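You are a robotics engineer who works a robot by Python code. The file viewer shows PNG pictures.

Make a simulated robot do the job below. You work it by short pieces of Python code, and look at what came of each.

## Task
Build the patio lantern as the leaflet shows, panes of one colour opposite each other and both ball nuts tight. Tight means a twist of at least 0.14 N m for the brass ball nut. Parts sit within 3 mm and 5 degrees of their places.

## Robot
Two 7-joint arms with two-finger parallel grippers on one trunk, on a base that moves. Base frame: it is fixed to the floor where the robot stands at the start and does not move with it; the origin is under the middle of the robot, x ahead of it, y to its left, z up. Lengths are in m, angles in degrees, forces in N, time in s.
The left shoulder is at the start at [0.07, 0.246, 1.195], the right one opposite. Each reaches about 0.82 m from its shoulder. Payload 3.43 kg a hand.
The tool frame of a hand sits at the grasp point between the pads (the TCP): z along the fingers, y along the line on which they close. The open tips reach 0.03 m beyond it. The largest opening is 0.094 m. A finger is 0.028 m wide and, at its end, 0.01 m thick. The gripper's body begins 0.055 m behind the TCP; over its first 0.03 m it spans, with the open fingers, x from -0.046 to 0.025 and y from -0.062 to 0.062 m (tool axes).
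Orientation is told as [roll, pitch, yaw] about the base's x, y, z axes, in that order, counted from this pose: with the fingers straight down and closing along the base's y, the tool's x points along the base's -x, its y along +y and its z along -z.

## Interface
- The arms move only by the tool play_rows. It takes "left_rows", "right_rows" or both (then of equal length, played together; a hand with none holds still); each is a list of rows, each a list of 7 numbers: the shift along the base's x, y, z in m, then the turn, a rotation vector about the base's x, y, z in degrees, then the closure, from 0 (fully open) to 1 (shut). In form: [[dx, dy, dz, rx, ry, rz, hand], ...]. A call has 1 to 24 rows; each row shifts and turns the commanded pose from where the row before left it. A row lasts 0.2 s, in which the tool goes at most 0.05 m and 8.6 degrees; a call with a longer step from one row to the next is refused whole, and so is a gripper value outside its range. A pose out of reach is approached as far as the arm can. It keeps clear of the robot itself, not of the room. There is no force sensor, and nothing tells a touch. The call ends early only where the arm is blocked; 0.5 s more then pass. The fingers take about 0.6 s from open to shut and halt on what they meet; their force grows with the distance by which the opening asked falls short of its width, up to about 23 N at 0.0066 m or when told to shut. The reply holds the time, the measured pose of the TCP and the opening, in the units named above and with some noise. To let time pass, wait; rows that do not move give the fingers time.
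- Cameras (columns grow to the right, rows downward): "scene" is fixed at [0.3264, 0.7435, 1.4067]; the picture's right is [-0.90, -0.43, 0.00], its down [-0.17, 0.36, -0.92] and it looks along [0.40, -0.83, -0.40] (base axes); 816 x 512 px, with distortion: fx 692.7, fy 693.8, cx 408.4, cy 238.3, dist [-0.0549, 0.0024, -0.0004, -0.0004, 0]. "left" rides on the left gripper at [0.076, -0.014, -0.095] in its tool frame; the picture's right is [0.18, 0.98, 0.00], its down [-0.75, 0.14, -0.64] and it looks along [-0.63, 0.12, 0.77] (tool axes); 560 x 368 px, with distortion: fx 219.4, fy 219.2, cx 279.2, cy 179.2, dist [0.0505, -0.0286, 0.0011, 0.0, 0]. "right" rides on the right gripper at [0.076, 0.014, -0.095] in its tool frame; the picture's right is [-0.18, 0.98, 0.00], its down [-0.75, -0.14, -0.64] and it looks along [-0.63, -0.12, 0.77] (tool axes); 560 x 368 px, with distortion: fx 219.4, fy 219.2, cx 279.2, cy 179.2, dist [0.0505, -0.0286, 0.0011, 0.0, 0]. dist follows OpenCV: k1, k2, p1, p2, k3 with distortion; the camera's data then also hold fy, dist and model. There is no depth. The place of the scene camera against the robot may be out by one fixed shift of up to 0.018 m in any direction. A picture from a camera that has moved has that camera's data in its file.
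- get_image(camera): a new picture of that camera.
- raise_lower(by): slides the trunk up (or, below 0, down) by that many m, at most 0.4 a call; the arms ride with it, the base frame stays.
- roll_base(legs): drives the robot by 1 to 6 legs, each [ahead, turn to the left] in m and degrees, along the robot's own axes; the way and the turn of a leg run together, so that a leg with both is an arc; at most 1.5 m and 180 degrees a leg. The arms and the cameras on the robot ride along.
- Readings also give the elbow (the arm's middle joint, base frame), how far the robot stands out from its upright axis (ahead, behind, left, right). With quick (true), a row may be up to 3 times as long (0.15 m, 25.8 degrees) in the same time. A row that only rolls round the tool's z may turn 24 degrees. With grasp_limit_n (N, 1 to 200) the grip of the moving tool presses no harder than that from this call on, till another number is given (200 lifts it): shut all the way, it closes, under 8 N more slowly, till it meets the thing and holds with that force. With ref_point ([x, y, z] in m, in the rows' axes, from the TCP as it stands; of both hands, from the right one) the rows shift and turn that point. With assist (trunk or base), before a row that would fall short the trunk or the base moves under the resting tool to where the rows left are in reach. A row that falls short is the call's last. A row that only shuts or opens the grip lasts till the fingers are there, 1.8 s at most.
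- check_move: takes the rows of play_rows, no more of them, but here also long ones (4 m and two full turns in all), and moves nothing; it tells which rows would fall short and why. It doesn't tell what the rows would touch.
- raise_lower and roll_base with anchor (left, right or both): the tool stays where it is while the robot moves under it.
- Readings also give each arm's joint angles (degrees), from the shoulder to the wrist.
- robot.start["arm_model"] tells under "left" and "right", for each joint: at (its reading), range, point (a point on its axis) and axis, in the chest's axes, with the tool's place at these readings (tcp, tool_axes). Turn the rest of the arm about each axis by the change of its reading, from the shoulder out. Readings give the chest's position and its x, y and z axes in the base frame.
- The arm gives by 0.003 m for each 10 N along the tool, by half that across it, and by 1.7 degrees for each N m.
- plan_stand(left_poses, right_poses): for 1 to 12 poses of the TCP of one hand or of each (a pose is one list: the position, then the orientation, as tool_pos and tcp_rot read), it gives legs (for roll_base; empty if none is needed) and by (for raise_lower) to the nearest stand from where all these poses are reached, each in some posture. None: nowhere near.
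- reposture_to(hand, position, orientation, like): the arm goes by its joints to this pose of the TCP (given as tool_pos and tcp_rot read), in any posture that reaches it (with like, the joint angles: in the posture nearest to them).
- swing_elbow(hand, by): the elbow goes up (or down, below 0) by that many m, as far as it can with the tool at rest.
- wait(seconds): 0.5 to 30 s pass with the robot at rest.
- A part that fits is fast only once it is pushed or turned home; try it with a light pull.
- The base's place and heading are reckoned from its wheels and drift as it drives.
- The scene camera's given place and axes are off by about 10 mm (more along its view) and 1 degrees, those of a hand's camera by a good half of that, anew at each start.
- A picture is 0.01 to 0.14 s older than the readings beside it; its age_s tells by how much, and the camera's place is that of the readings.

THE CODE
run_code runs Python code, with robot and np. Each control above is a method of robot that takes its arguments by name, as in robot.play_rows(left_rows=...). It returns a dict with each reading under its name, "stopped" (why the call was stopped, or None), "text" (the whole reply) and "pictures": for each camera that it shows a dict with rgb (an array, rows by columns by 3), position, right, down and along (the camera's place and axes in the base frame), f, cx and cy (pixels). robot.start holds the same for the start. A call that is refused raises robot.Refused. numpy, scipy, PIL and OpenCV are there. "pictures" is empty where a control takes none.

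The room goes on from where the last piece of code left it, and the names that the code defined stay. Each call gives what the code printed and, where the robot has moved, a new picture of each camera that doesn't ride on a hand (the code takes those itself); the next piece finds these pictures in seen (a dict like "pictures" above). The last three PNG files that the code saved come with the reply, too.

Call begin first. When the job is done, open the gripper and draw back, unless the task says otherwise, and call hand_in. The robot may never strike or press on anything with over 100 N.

Request:
begin()

```text
The code runs in /workdir/runs/start0.
t: 0.0
left_tool_pos: [0.511, 0.151, 1.2408]
left_tcp_rot: [0.0, -0.2, 0.0]
left_opening: 0.0939
left_joint angles: [158.6, 8.9, 25.4, 82.9, 12.8, -97.4, 53.6]
left_elbow: [0.2006, 0.2774, 1.4513]
right_tool_pos: [0.5316, -0.2474, 1.2587]
right_tcp_rot: [0.1, 0.0, 0.0]
right_opening: 0.0942
right_joint angles: [139.4, 36.7, 57.9, 76.5, 82.5, 125.0, 168.1]
right_elbow: [0.2397, -0.4007, 1.3717]
trunk travel left (down, up): [-0.775, 0.065]
robot x, y, heading: [0.0008, -0.0009, 0.1]
stands out: [0.58, 0.272, 0.347, 0.478]
chest position: [-0.0003, 0.0008, 1.1954]
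chest axes: [[1.0, 0.0, -0.0001], [0.0, 1.0, 0.0001], [0.0001, -0.0001, 1.0]]
at 0 s; pictures: scene
```

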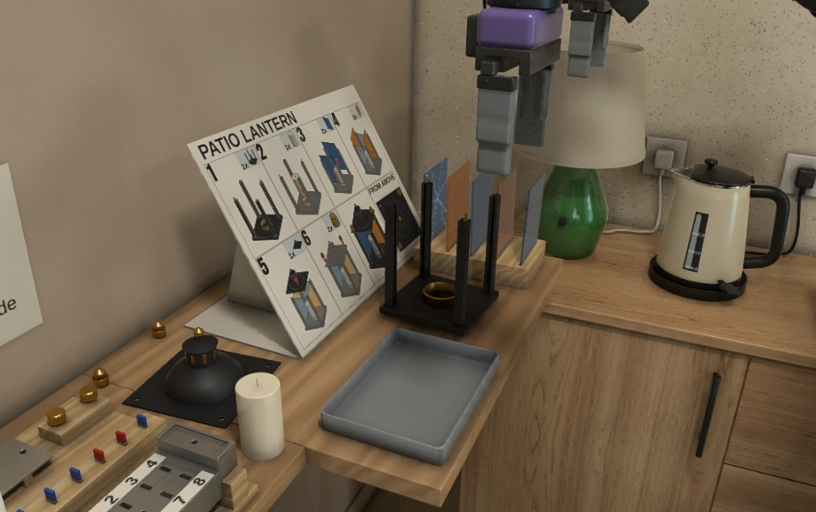

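```python
from PIL import Image
import cv2, json
print(robot.start.keys())
print(robot.start['arm_model'])
def save(p,name,scale=1):
    im=Image.fromarray(p['rgb'])
    if scale!=1: im=im.resize((int(im.width*scale),int(im.height*scale)),Image.LANCZOS)
    im.save(name)
P={}
for c in ['scene','left','right']:
    r=robot.get_image(camera=c)
    p=r['pictures'][c]; P[c]=p
    print(c,{k:v for k,v in p.items() if k!='rgb'})
    save(p,c+'.png',2)
print(r)
```

```text
dict_keys(['stopped', 'text', 't', 'left_tool_pos', 'left_tcp_rot', 'left_opening', 'left_joint angles', 'left_elbow', 'right_tool_pos', 'right_tcp_rot', 'right_opening', 'right_joint angles', 'right_elbow', 'trunk travel left (down, up)', 'robot x, y, heading', 'stands out', 'chest position', 'chest axes', 'pictures', 'arm_model'])
{'left': {'at': [158.6, 8.9, 25.43, 82.92, 12.76, -97.43, 53.64], 'range': [[-66.0, 170.0], [-23.0, 147.0], [-147.0, 147.0], [2.0, 144.0], [-164.0, 164.0], [-164.0, 164.0], [-172.0, 172.0]], 'point': [[0.0698, 0.1771, 0.0001], [0.0698, 0.2464, 0.0001], [0.1011, 0.2598, 0.08], [0.1998, 0.2786, 0.2585], [0.3039, 0.2417, 0.2702], [0.5093, 0.1502, 0.2356], [0.5093, 0.1502, 0.1806]], 'axis': [[0.0, -1.0, 0.0001], [-0.9311, 0.0, 0.3648], [-0.3604, -0.1548, -0.9199], [0.3489, 0.8922, -0.2868], [-0.9029, 0.402, 0.1522], [-0.6982, -0.513, 0.4993], [-0.0012, -0.0001, 1.0]], 'slides': [False, False, False, False, False, False, False], 'tcp': [0.5095, 0.1503, 0.0456], 'tool_axes': [[-1.0, 0.0005, -0.0012], [0.0005, 1.0, 0.0001], [0.0012, 0.0001, -1.0]]}, 'right': {'at': [139.39, 36.74, 57.86, 76.48, 82.49, 124.95, 168.09], 'range': [[-66.0, 170.0], [-23.0, 147.0], [-147.0, 147.0], [2.0, 144.0], [-164.0, 164.0], [-164.0, 164.0], [-172.0, 172.0]], 'point': [[0.0698, -0.177, 0.0001], [0.0698, -0.2462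, 0.0001], [0.1151, -0.2982, 0.0529], [0.2426, -0.3993, 0.1774], [0.3419, -0.3656, 0.2139], [0.5319, -0.2473, 0.2547], [0.5319, -0.2473, 0.1997]], 'axis': [[0.0, -1.0, 0.0001], [0.7593, 0.0, -0.6508], [0.5215, -0.5981, 0.6085], [-0.4358, 0.4264, 0.7926], [0.8352, 0.5199, 0.1795], [0.179, 0.8473, -0.5001], [0.0001, 0.0001, -1.0]], 'slides': [False, False, False, False, False, False, False], 'tcp': [0.5319, -0.2473, 0.0647], 'tool_axes': [[-1.0, 0.0002, -0.0001], [0.0002, 1.0, 0.0001], [0.0001, 0.0001, -1.0]]}}
scene {'position': array([0.3264, 0.7435, 1.4067]), 'right': array([-0.9007, -0.4344,  0.    ]), 'down': array([-0.1742,  0.3612, -0.9161]), 'along': array([ 0.398 , -0.8251, -0.401 ]), 'f': 692.7, 'cx': 408.4, 'cy': 238.3, 'fy': 693.8, 'dist': array([-0.0549,  0.0024, -0.0004, -0.0004,  0.    ]), 'model': 'radial', 'age_s': 0.048}
left {'position': array([0.4338, 0.136 , 1.3346]), 'right': array([-1.836e-01,  9.830e-01,  4.000e-04]), 'down': array([0.7527, 0.1402, 0.6433]), 'along': array([ 0.6323,  0.1183, -0.7656]), 'f': 219.4, 'cx': 279.2, 'cy': 179.2, 'fy': 219.2, 'dist': array([ 0.0505, -0.0286,  0.0011,  0.    ,  0.    ]), 'model': 'radial', 'age_s': 0.04}
right {'position': array([ 0.456 , -0.2321,  1.3535]), 'right': array([1.839e-01, 9.830e-01, 6.000e-04]), 'down': array([ 0.7537, -0.1414,  0.6418]), 'along': array([ 0.6309, -0.1175, -0.7669]), 'f': 219.4, 'cx': 279.2, 'cy': 179.2, 'fy': 219.2, 'dist': array([ 0.0505, -0.0286,  0.0011,  0.    ,  0.    ]), 'model': 'radial', 'age_s': 0.017}
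{'stopped': None, 'text': 'taken', 'taken': '', 'pictures': {'right': {'position': array([ 0.456 , -0.2321,  1.3535]), 'right': array([1.839e-01, 9.830e-01, 6.000e-04]), 'down': array([ 0.7537, -0.1414,  0.6418]), 'along': array([ 0.6309, -0.1175, -0.7669]), 'f': 219.4, 'cx': 279.2, 'cy': 179.2, 'fy': 219.2, 'dist': array([ 0.0505, -0.0286,  0.0011,  0.    ,  0.    ]), 'model': 'radial', 'age_s': 0.017, 'rgb': array([[[ 90,  85,  75],
        [ 92,  87,  75],
        [ 92,  87,  74],
        ...,
        [ 71,  69,  67],
        [ 53,  51,  49],
        [ 45,  42,  40]],

       [[ 92,  86,  75],
        [ 92,  86,  74],
        [ 92,  86,  75],
        ...,
        [ 88,  87,  85],
        [ 64,  62,  60],
        [ 43,  41,  39]],

       [[ 92,  86,  74],
        [ 92,  85,  74],
        [ 92,  86,  75],
        ...,
        [100,  99,  97],
        [ 79,  78,  75],
        [ 52,  51,  48]],

       ...,

       [[172, 155, 126],
        [172, 155, 127],
        [171, 153, 126],
        ...,
        [167, 149, 126],
        [165, 146, 123],
        [167, 148, 125]],

       [[171, 154, 125],
        [172, 154, 127],
        [171, 153, 127],
        ...,
        [166, 149, 126],
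        [167, 149, 126],
        [166, 147, 125]],

       [[169, 152, 124],
        [171, 154, 127],
        [171, 153, 126],
        ...,
        [167, 150, 127],
        [167, 149, 126],
        [167, 149, 126]]], shape=(368, 560, 3), dtype=uint8)}}}
at 0 s; pictures: scene.png, left.png, right.png
```

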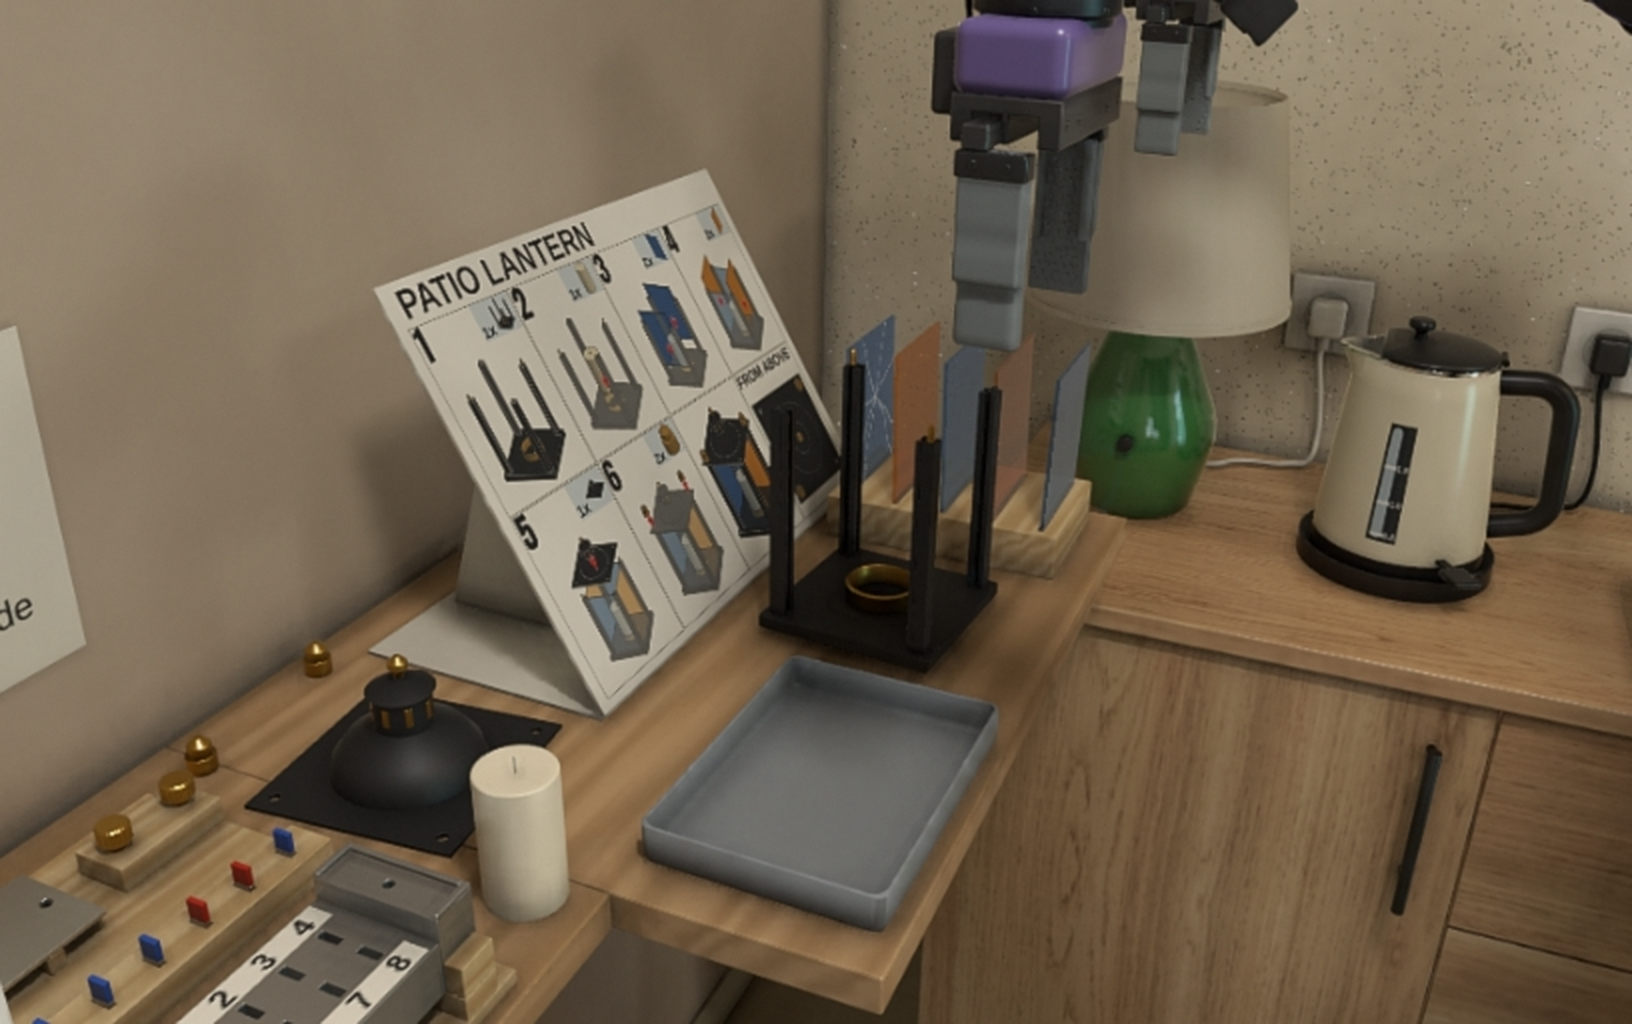

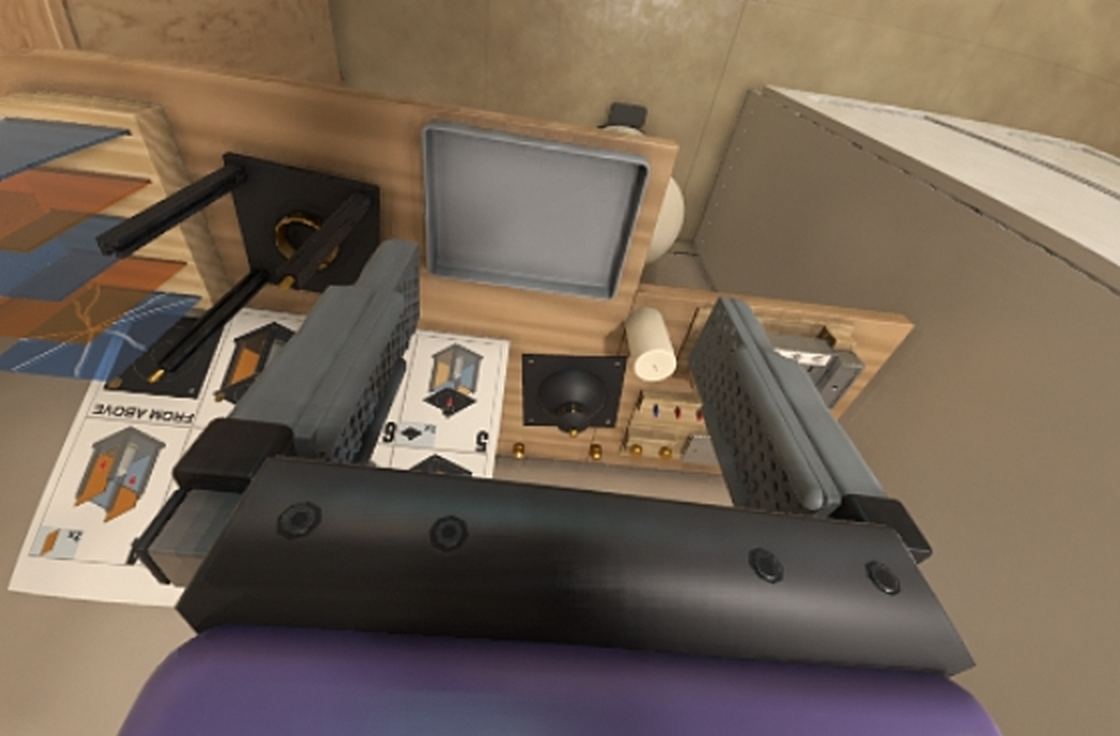

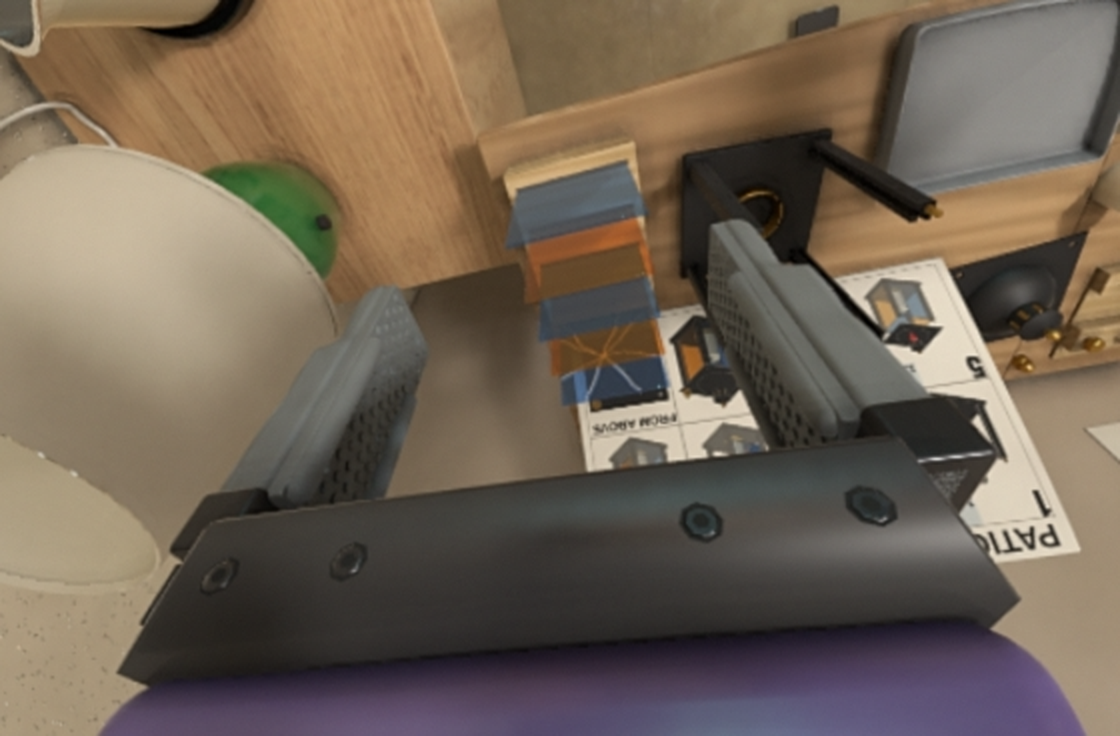

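```python
def crop(p,box,name,scale=4):
    rgb=p['rgb'] if isinstance(p,dict) else p
    im=Image.fromarray(rgb).crop(box)
    im=im.resize((int(im.width*scale),int(im.height*scale)),Image.BICUBIC); im.save(name)
def avg(cam,n=6):
    ps=[robot.get_image(camera=cam)['pictures'][cam] for i in range(n)]
    p=dict(ps[-1]); p['rgb']=np.clip(np.mean([q['rgb'].astype(float) for q in ps],0)+.5,0,255).astype(np.uint8)
    for k in ['position','right','down','along']: p[k]=np.mean([q[k] for q in ps],0)
    return p
S0=avg('scene',8)
crop(S0,(180,75,440,365),'a.png',5)
crop(S0,(370,140,560,345),'b.png',6)
crop(S0,(0,300,300,512),'c.png',5)
```

```text
at 0 s; pictures: a.png, b.png, c.png
```

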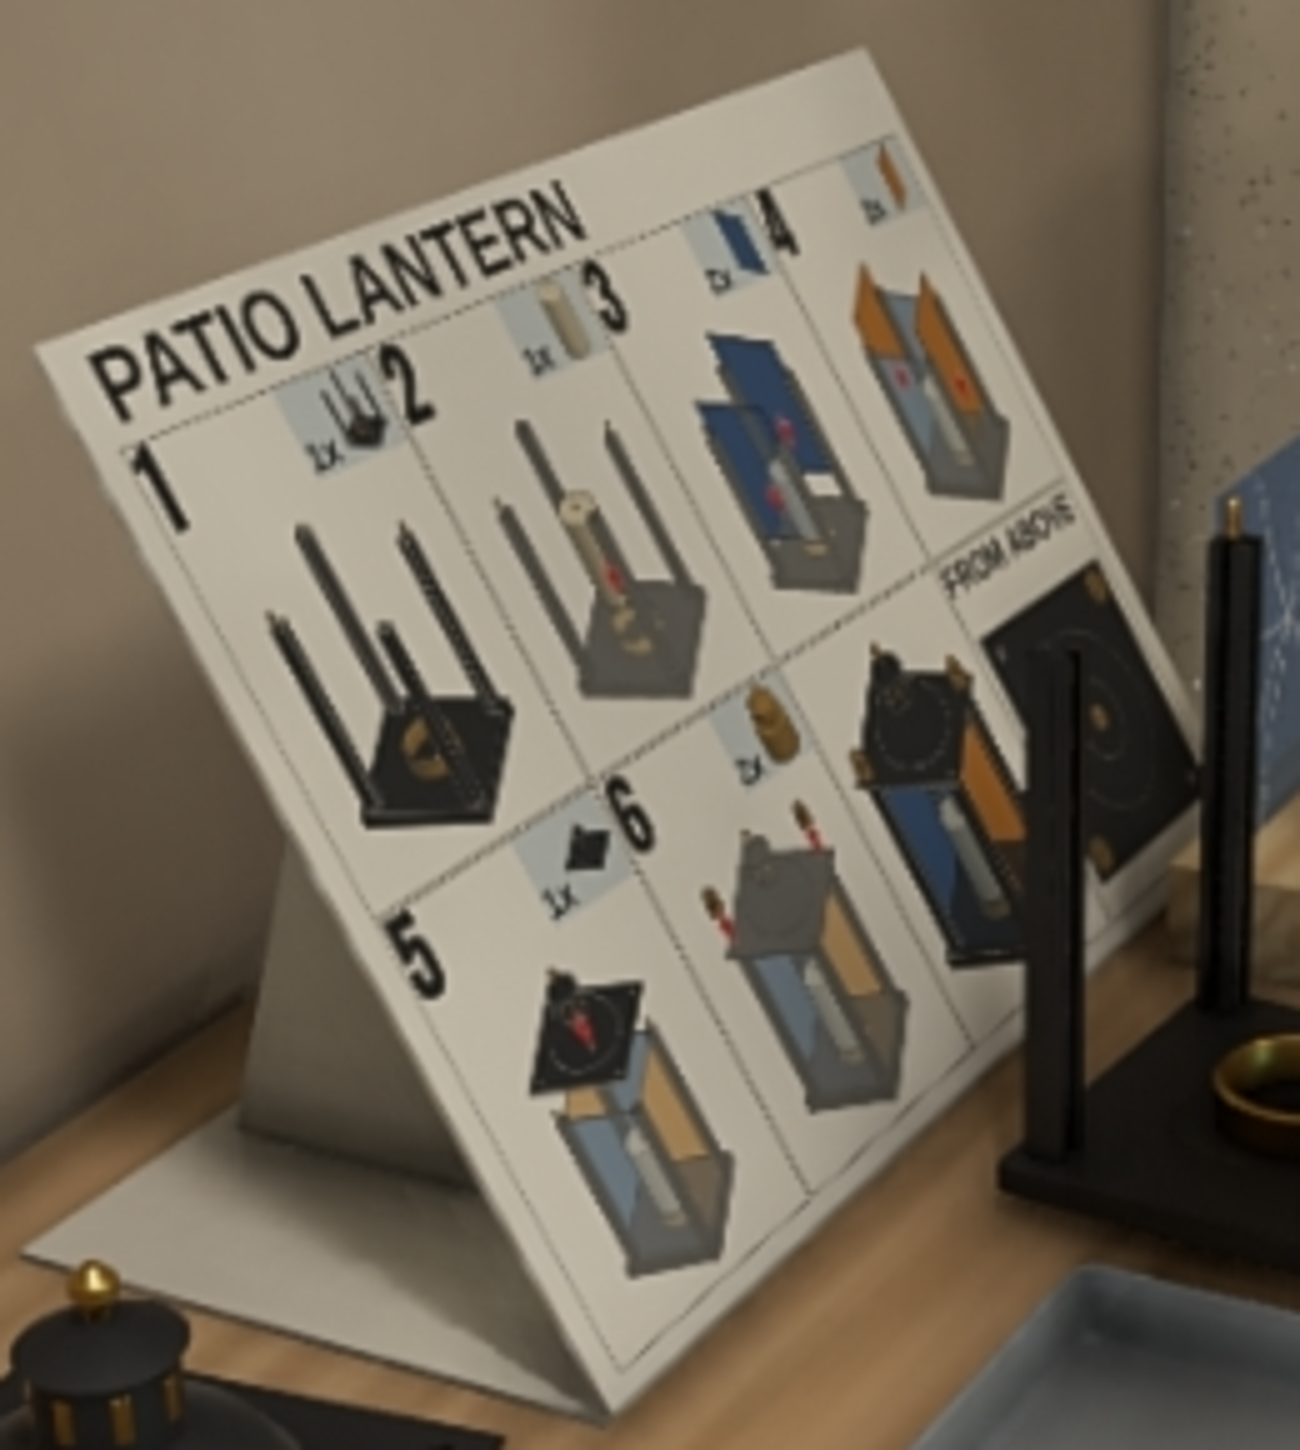

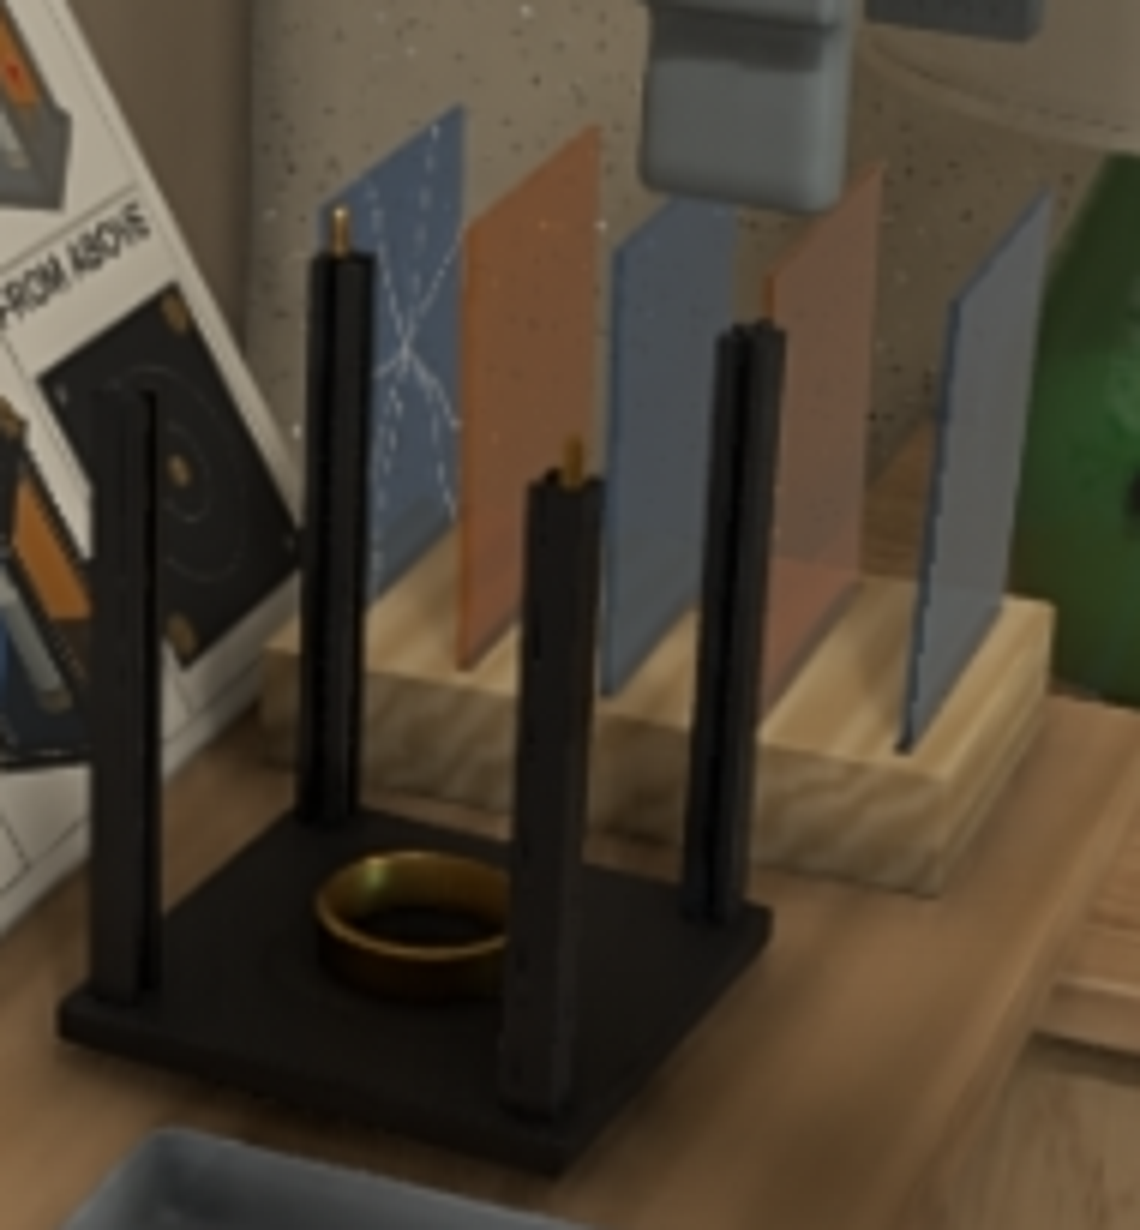

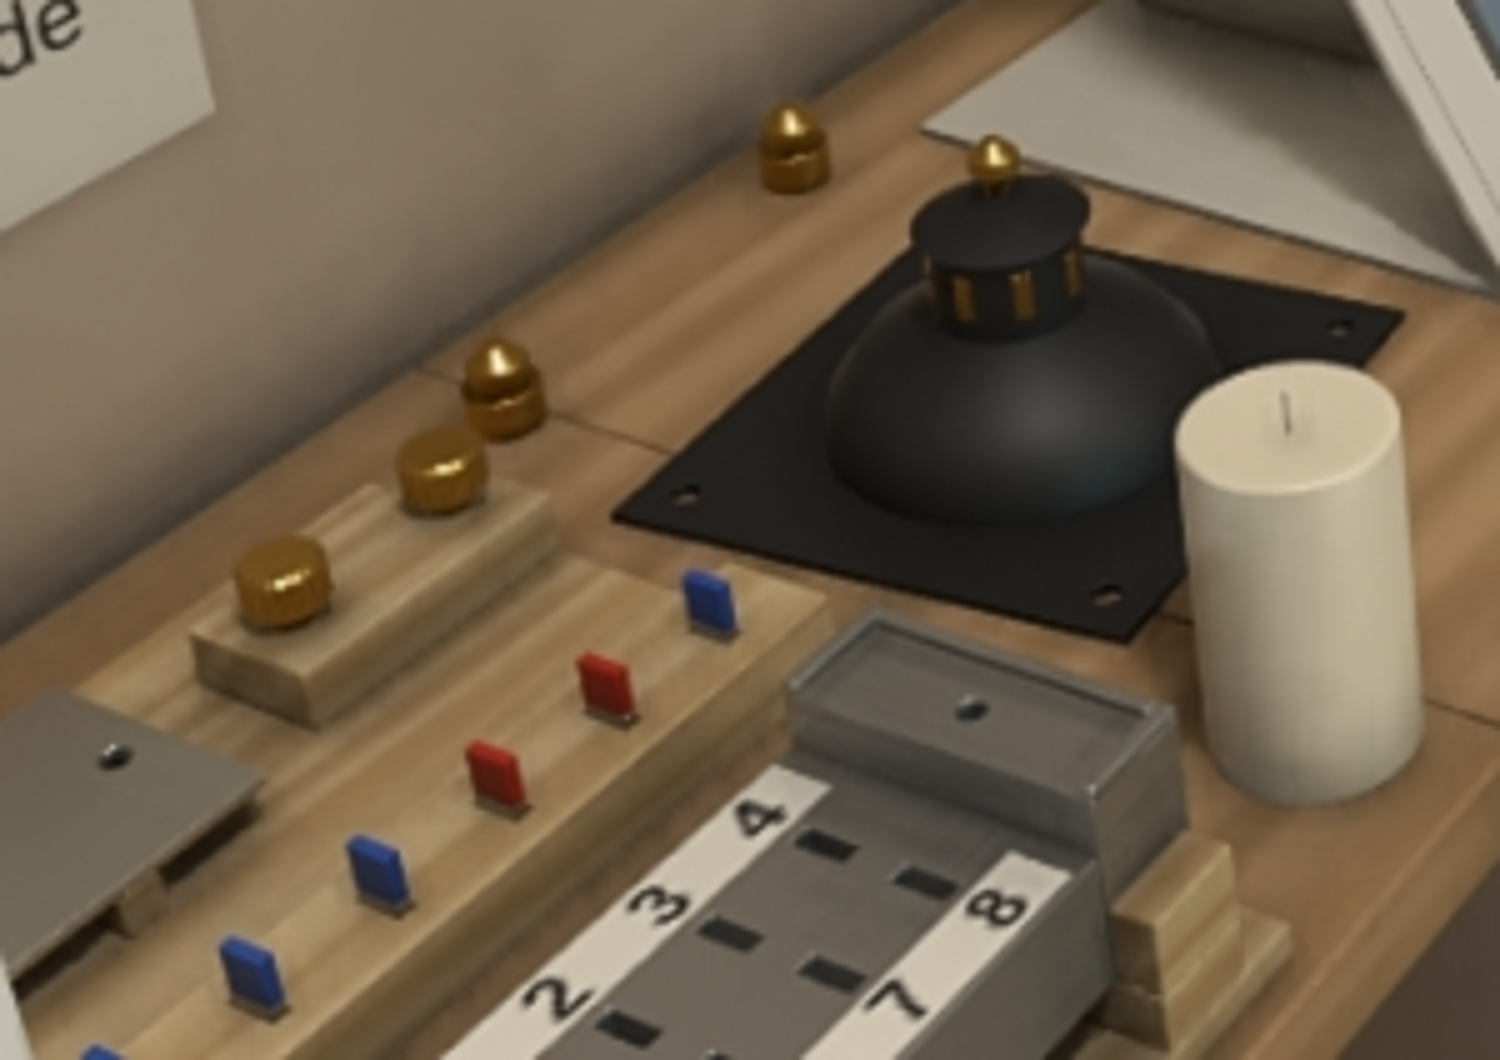

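```python
import time
from scipy.spatial.transform import Rotation as Rot
from scipy.optimize import least_squares
np.set_printoptions(precision=4,suppress=True,linewidth=160)
def Kof(p): return np.array([[p['f'],0,p['cx']],[0,p['fy'],p['cy']],[0,0,1.]])
def Rof(p):
    R=np.array([p['right'],p['down'],p['along']]).T
    U,s,V=np.linalg.svd(R); return U@V
def ray(p,uv):
    n=cv2.undistortPointsIter(np.array([[uv]],float),Kof(p),np.array(p['dist'],float),None,None,(cv2.TERM_CRITERIA_COUNT|cv2.TERM_CRITERIA_EPS,50,1e-9))[0,0]
    d=Rof(p)@np.array([n[0],n[1],1.]); return d/np.linalg.norm(d)
def proj(p,X):
    X=np.atleast_2d(np.array(X,float))
    c=(X-p['position'])@Rof(p)
    x=c[:,0]/c[:,2]; y=c[:,1]/c[:,2]; k1,k2,p1,p2,k3=p['dist']; r2=x*x+y*y
    s=1+k1*r2+k2*r2*r2+k3*r2**3
    xd=x*s+2*p1*x*y+p2*(r2+2*x*x); yd=y*s+p1*(r2+2*y*y)+2*p2*x*y
    o=np.stack([p['f']*xd+p['cx'],p['fy']*yd+p['cy']],1)
    return o[0] if len(o)==1 else o
def tri(obs):
    A=np.zeros((3,3)); b=np.zeros(3)
    for p,uv in obs:
        d=ray(p,uv); M=np.eye(3)-np.outer(d,d); A+=M; b+=M@p['position']
    X=np.linalg.solve(A,b)
    return X,[np.round(proj(p,X)-np.array(uv),1) for p,uv in obs]
def onz(p,uv,z):
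    d=ray(p,uv); return p['position']+d*(z-p['position'][2])/d[2]
s,l,r_=P['scene'],P['left'],P['right']
h=lambda u,v:(u/2,v/2)
print('stud near',tri([(s,h(932,428)),(l,h(285,285)),(r_,h(938,213))]))
print('stud far',tri([(s,h(853,352)),(l,h(153,378))]))
print('candle top',tri([(s,h(515,770)),(l,h(655,366))]))
print('nut1',tri([(s,h(317,657)),(l,h(518,452)),(r_,h(1024,363))]))
print('nut2',tri([(s,h(201,755)),(l,h(596,453))]))
print('lid knob',tri([(s,h(397,663)),(l,h(574,431)),(r_,h(1055,336))]))
print('lid corner',tri([(s,h(561,726)),(l,h(523,354))]))
print('lid corner',tri([(s,h(452,855)),(l,h(627,357)),(r_,h(1087,232))]))
print('lid corner',tri([(s,h(247,803)),(l,h(613,428))]))
print('table corner',tri([(s,h(884,985)),(l,h(678,141))]))
print('leaflet corner',tri([(s,h(604,714)),(l,h(509,340)),(r_,h(942,260))]))
print('leaflet top',tri([(s,h(374,290)),(r_,h(1079,549))]))
print('leaflet top',tri([(s,h(708,169)),(l,h(9,589))]))
print('base corner',tri([(s,h(930,657)),(l,h(379,185)),(r_,h(830,129))]))
print('base corner',tri([(s,h(998,585)),(l,h(224,153)),(r_,h(684,155))]))
print('pane corner',tri([(s,h(1058,385)),(r_,h(646,215))]))
print('pane corner',tri([(s,h(1090,343)),(r_,h(507,249))]))
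```

```text
stud near (array([ 0.6118, -0.0152,  1.0818]), [array([0.1, 3.5]), array([-3.6, -1.7]), array([2.9, 3.1])])
stud far (array([ 0.7125, -0.1193,  1.089 ]), [array([0.8, 0.9]), array([-0.2,  1.1])])
candle top (array([0.7119, 0.2899, 0.9916]), [array([1.7, 1.7]), array([-0.1,  1.2])])
nut1 (array([0.8961, 0.2064, 0.9709]), [array([21.9, -3.8]), array([14.2,  0.3]), array([-11.9,   8.4])])
nut2 (array([0.9505, 0.2896, 0.924 ]), [array([2.3, 3. ]), array([-0.1,  1.5])])
lid knob (array([0.8364, 0.2308, 0.9826]), [array([5.2, 5.9]), array([0.1, 0.6]), array([1.1, 3.5])])
lid corner (array([0.7846, 0.1567, 0.9159]), [array([1.8, 1.7]), array([-0.1,  1.2])])
lid corner (array([0.7623, 0.2847, 0.9119]), [array([5.3, 4.9]), array([-0. , -0.8]), array([1.1, 4.5])])
lid corner (array([0.9003, 0.3033, 0.9154]), [array([2.3, 2.8]), array([-0.1,  1.5])])
table corner (array([0.5204, 0.261 , 0.9062]), [array([1.8, 0.7]), array([-0.2,  1.2])])
leaflet corner (array([0.7632, 0.1362, 0.9156]), [array([3.7, 3.8]), array([-0.4,  0.3]), array([0.9, 2.6])])
leaflet top (array([0.9065, 0.1416, 1.1726]), [array([2.6, 5.9]), array([2.3, 4.6])])
leaflet top (array([ 0.9083, -0.2566,  1.1769]), [array([0.5, 2. ]), array([-1.1,  2. ])])
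base corner (array([ 0.602 , -0.0074,  0.9196]), [array([1.7, 5. ]), array([-4.2, -0.7]), array([3.1, 2.6])])
base corner (array([ 0.5994, -0.1364,  0.9158]), [array([0.9, 2.4]), array([-2.8, -1.3]), array([1.4, 2.2])])
pane corner (array([ 0.5825, -0.1951,  1.0612]), [array([0., 0.]), array([0., 0.])])
pane corner (array([ 0.5867, -0.2936,  1.0643]), [array([-0.5, -0.3]), array([-0.2, -0.6])])
at 0 s; pictures: none, as the robot has not moved
```

```python
rs=[robot.wait(seconds=0.5) for i in range(10)]
for k in ['left_tool_pos','left_tcp_rot','right_tool_pos','right_tcp_rot','left_opening','left_joint angles','chest position','robot x, y, heading']:
    a=np.array([r[k] for r in rs]); print(k,a.mean(0),a.std(0))
print(rs[-1]['text'])
print(rs[-1]['left_tcp_rot'],rs[-1]['left_joint angles'])
for c in ['left','right']:
    ps=[robot.get_image(camera=c)['pictures'][c] for i in range(8)]
    print(np.array([np.r_[p['position'],p['right'],p['along']] for p in ps]))
print([x for x in dir(robot) if not x.startswith('_')])
```

```text
left_tool_pos [0.511  0.151  1.2408] [0. 0. 0.]
left_tcp_rot [ 0.  -0.2  0. ] [0. 0. 0.]
right_tool_pos [ 0.5316 -0.2474  1.2587] [0. 0. 0.]
right_tcp_rot [0.1 0.  0. ] [0. 0. 0.]
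left_opening 0.0939 0.0
left_joint angles [158.6   8.9  25.4  82.9  12.8 -97.4  53.6] [0. 0. 0. 0. 0. 0. 0.]
chest position [-0.0003  0.0008  1.1954] [0. 0. 0.]
robot x, y, heading [ 0.0008 -0.0009  0.1   ] [0. 0. 0.]
t: 5.1
left_tool_pos: [0.511, 0.151, 1.2408]
left_tcp_rot: [0.0, -0.2, 0.0]
left_opening: 0.0939
left_joint angles: [158.6, 8.9, 25.4, 82.9, 12.8, -97.4, 53.6]
left_elbow: [0.2016, 0.2769, 1.4527]
right_tool_pos: [0.5316, -0.2474, 1.2587]
right_tcp_rot: [0.1, 0.0, 0.0]
right_opening: 0.0942
right_joint angles: [139.4, 36.7, 57.9, 76.5, 82.5, 125.0, 168.1]
right_elbow: [0.2397, -0.4007, 1.3717]
trunk travel left (down, up): [-0.775, 0.065]
robot x, y, heading: [0.0008, -0.0009, 0.1]
stands out: [0.58, 0.272, 0.347, 0.478]
chest position: [-0.0003, 0.0008, 1.1954]
chest axes: [[1.0, 0.0, -0.0001], [0.0, 1.0, 0.0001], [0.0001, -0.0001, 1.0]]
[0.0, -0.2, 0.0] [158.6, 8.9, 25.4, 82.9, 12.8, -97.4, 53.6]
[[ 0.4338  0.136   1.3346 -0.1835  0.983   0.0004  0.6323  0.1183 -0.7656]
 [ 0.4338  0.136   1.3346 -0.1835  0.983   0.0004  0.6323  0.1183 -0.7656]
 [ 0.4338  0.136   1.3346 -0.1835  0.983   0.0004  0.6323  0.1183 -0.7656]
 [ 0.4338  0.136   1.3346 -0.1835  0.983   0.0004  0.6323  0.1183 -0.7656]
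 [ 0.4338  0.136   1.3346 -0.1835  0.983   0.0004  0.6323  0.1183 -0.7656]
 [ 0.4338  0.136   1.3346 -0.1835  0.983   0.0004  0.6323  0.1183 -0.7656]
 [ 0.4338  0.136   1.3346 -0.1835  0.983   0.0004  0.6323  0.1183 -0.7656]
 [ 0.4338  0.136   1.3346 -0.1835  0.983   0.0004  0.6323  0.1183 -0.7656]]
[[ 0.456  -0.2321  1.3535  0.1839  0.983   0.0006  0.6309 -0.1175 -0.7669]
 [ 0.456  -0.2321  1.3535  0.1839  0.983   0.0006  0.6309 -0.1175 -0.7669]
 [ 0.456  -0.2321  1.3535  0.1839  0.983   0.0006  0.6309 -0.1175 -0.7669]
 [ 0.456  -0.2321  1.3535  0.1839  0.983   0.0006  0.6309 -0.1175 -0.7669]
 [ 0.456  -0.2321  1.3535  0.1839  0.983   0.0006  0.6309 -0.1175 -0.7669]
 [ 0.456  -0.2321  1.3535  0.1839  0.983   0.0006  0.6309 -0.1175 -0.7669]
 [ 0.456  -0.2321  1.3535  0.1839  0.983   0.0006  0.6309 -0.1175 -0.7669]
 [ 0.456  -0.2321  1.3535  0.1839  0.983   0.0006  0.6309 -0.1175 -0.7669]]
['Refused', 'start']
at 5 s; pictures: scene
```

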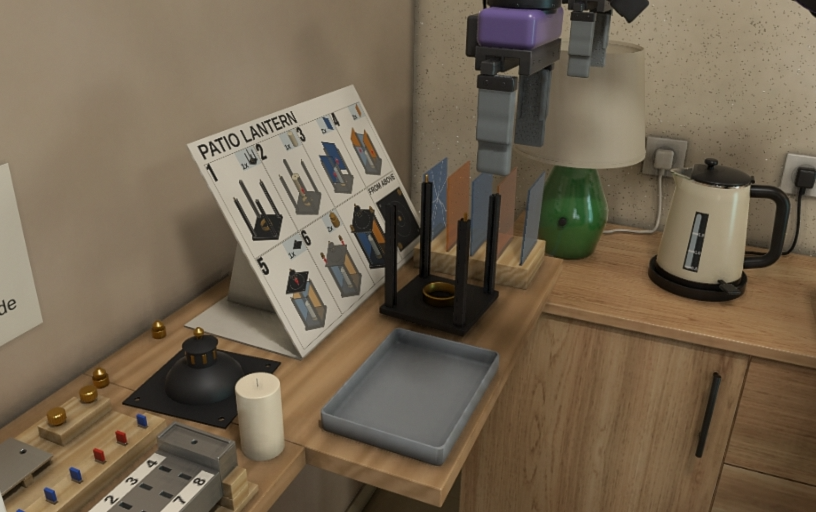

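```python
R0=np.diag([-1.,1,-1])
def RPY(r,p,y): return Rot.from_euler('xyz',[r,p,y],degrees=True).as_matrix()@R0
def toRPY(R): return Rot.from_matrix(R@R0.T).as_euler('xyz',degrees=True)
last=rs[-1]
cmd={'left':[np.array([0.5098,0.1503,1.2405]),RPY(0,0,0)],'right':[np.array([0.5319,-0.2468,1.2592]),RPY(0,0,0)]}
grip={'left':0.,'right':0.}
def meas(hand,r=None):
    r=r or last
    return np.array(r[hand+'_tool_pos']),RPY(*r[hand+'_tcp_rot'])
def resync(hand):
    p,R=meas(hand); cmd[hand]=[p,R]
def mkrows(hand,pos=None,R=None,g=None,step=0.03,astep=8.,n=None,start=None):
    p0,Ra=start or cmd[hand]
    pos=p0 if pos is None else np.array(pos,float)
    if R is None: R=Ra
    elif np.shape(R)==(3,): R=RPY(*R)
    rv=Rot.from_matrix(R@Ra.T).as_rotvec(degrees=True)
    if n is None: n=max(1,int(np.ceil(max(np.linalg.norm(pos-p0)/step,np.linalg.norm(rv)/astep)-1e-9)))
    g=grip[hand] if g is None else g
    return [list(map(float,np.r_[(pos-p0)/n,rv/n,g])) for i in range(n)],pos,R,g
def show(hand,r=None):
    r=r or last
    p,R=meas(hand,r)
    print(f"{hand} t={r['t']} pos {p} rpy {r[hand+'_tcp_rot']} open {r[hand+'_opening']} err(mm) {np.round((p-cmd[hand][0])*1000,1)} aerr {np.round(Rot.from_matrix(R@cmd[hand][1].T).as_rotvec(degrees=True),1)} q {r[hand+'_joint angles']}"+(f" STOPPED {r['stopped']}" if r['stopped'] else ''))
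class Stop(Exception): pass
def play(hand,rows,quiet=False,**kw):
    global last
    for i in range(0,len(rows),24):
        ch=rows[i:i+24]
        last=robot.play_rows(**{hand+'_rows':ch},**kw)
        for w in ch:
            cmd[hand][0]=cmd[hand][0]+np.array(w[:3]); cmd[hand][1]=Rot.from_rotvec(w[3:6],degrees=True).as_matrix()@cmd[hand][1]; grip[hand]=w[6]
        if last['stopped']:
            print(last['text']); show(hand); raise Stop(last['stopped'])
    if not quiet: show(hand)
    return last
def chk(hand,pos=None,R=None,start=None):
    rows,_,_,_=mkrows(hand,pos,R,n=1)
    r=robot.check_move(**{hand+'_rows':rows}); return r
def goto(hand,pos=None,R=None,g=None,step=0.03,astep=8.,quiet=False,n=None,**kw):
    rows,pos,R,g=mkrows(hand,pos,R,g,step,astep,n)
    return play(hand,rows,quiet,**kw)
def rel(hand,d,**kw): return goto(hand,cmd[hand][0]+np.array(d,float),**kw)
def wait(s=0.5):
    global last
    last=robot.wait(seconds=s); return last
views=[]
def snap(hand,n=3,name=None,scale=2,keep=True):
    p=avg(hand,n); p['hand']=hand; p['cam']=hand
    if hand!='scene':
        p['cmd']=(cmd[hand][0].copy(),cmd[hand][1].copy()); p['meas']=meas(hand); p['q']=last[hand+'_joint angles']; p['open']=last[hand+'_opening']
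    p['base']=last['robot x, y, heading']; p['chest']=last['chest position']; p['t']=last['t']
    if keep: views.append(p); p['id']=len(views)-1
    if name: save(p,name,scale)
    return p
v=snap('left'); v=snap('right')
print(chk('left',[0.70,0.0,1.23],[0,-25,0]))
```

```text
{'stopped': None, 'text': 'left hand would fall short: row 1 (row 1: the arm is stretched; short by 0.017 m and 2.0 degrees; the last pose is in reach with the trunk moved by 0.05 m; with assist the robot looks for a place from which the rows are in reach)', 'left hand would fall short': 'row 1 (row 1: the arm is stretched; short by 0.017 m and 2.0 degrees; the last pose is in reach with the trunk moved by 0.05 m; with assist the robot looks for a place from which the rows are in reach)', 'pictures': {}}
at 5 s; pictures: scene
```

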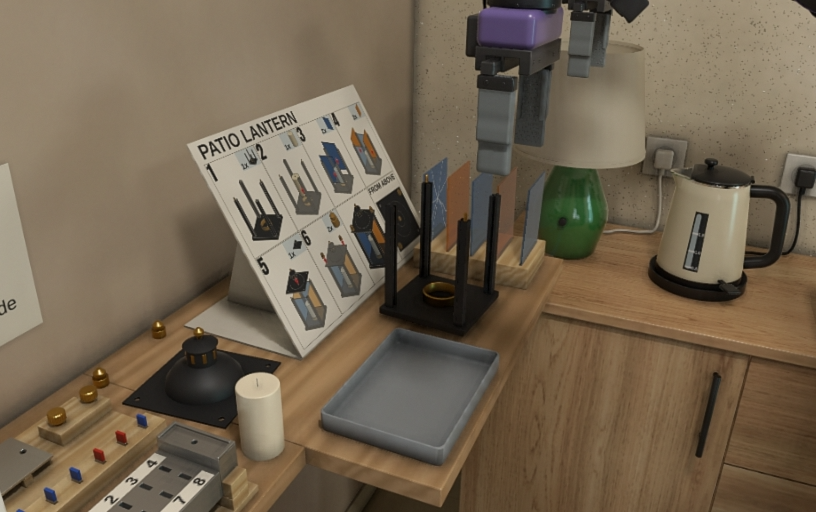

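```python
print(chk('left',[0.42,0.15,1.24],[0,40,0])['text'])
print(chk('right',[0.42,-0.2,1.26],[0,30,0])['text'])
print(chk('left',[0.42,0.15,1.24],[0,0,0])['text'])
print(chk('left',[0.62,0.1,1.24],[0,-30,0])['text'])
```

```text
every row is in reach
every row is in reach
every row is in reach
every row is in reach
at 5 s; pictures: scene
```

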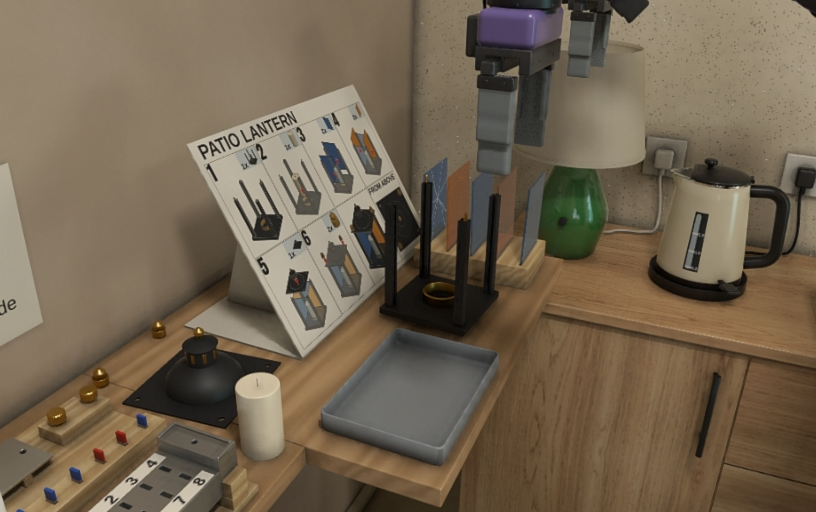

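```python
goto('left',[0.36,0.15,1.24],[0,40,0]); snap('left',name='a.png')
goto('right',[0.38,-0.2,1.26],[0,30,0]); snap('right',name='b.png')
goto('left',[0.62,0.12,1.24],[0,-35,0]); v=snap('left'); Image.fromarray(v['rgb'][::-1,::-1]).resize((1680,1104),Image.LANCZOS).save('c.png')
```

```text
left t=6.8 pos [0.3607 0.1503 1.2394] rpy [0.3, 39.6, -0.1] open 0.0939 err(mm) [ 0.7  0.3 -0.6] aerr [ 0.2 -0.4 -0.3] q [162.4, 9.7, 23.9, 95.6, 53.7, -139.2, 79.1]
right t=8.7 pos [ 0.3797 -0.2004  1.2594] rpy [-0.2, 29.8, -0.2] open 0.0942 err(mm) [-0.3 -0.4 -0.6] aerr [-0.2 -0.2 -0.1] q [148.1, 38.4, 52.7, 94.7, 90.4, 151.4, 164.4]
left t=11.3 pos [0.6186 0.1199 1.2401] rpy [0.2, -34.8, -0.4] open 0.0939 err(mm) [-1.4 -0.1  0.1] aerr [ 0.2  0.2 -0.3] q [158.6, 0.6, 21.0, 85.3, -12.6, -50.4, 44.0]
at 11 s; pictures: scene, a.png, b.png, c.png
```

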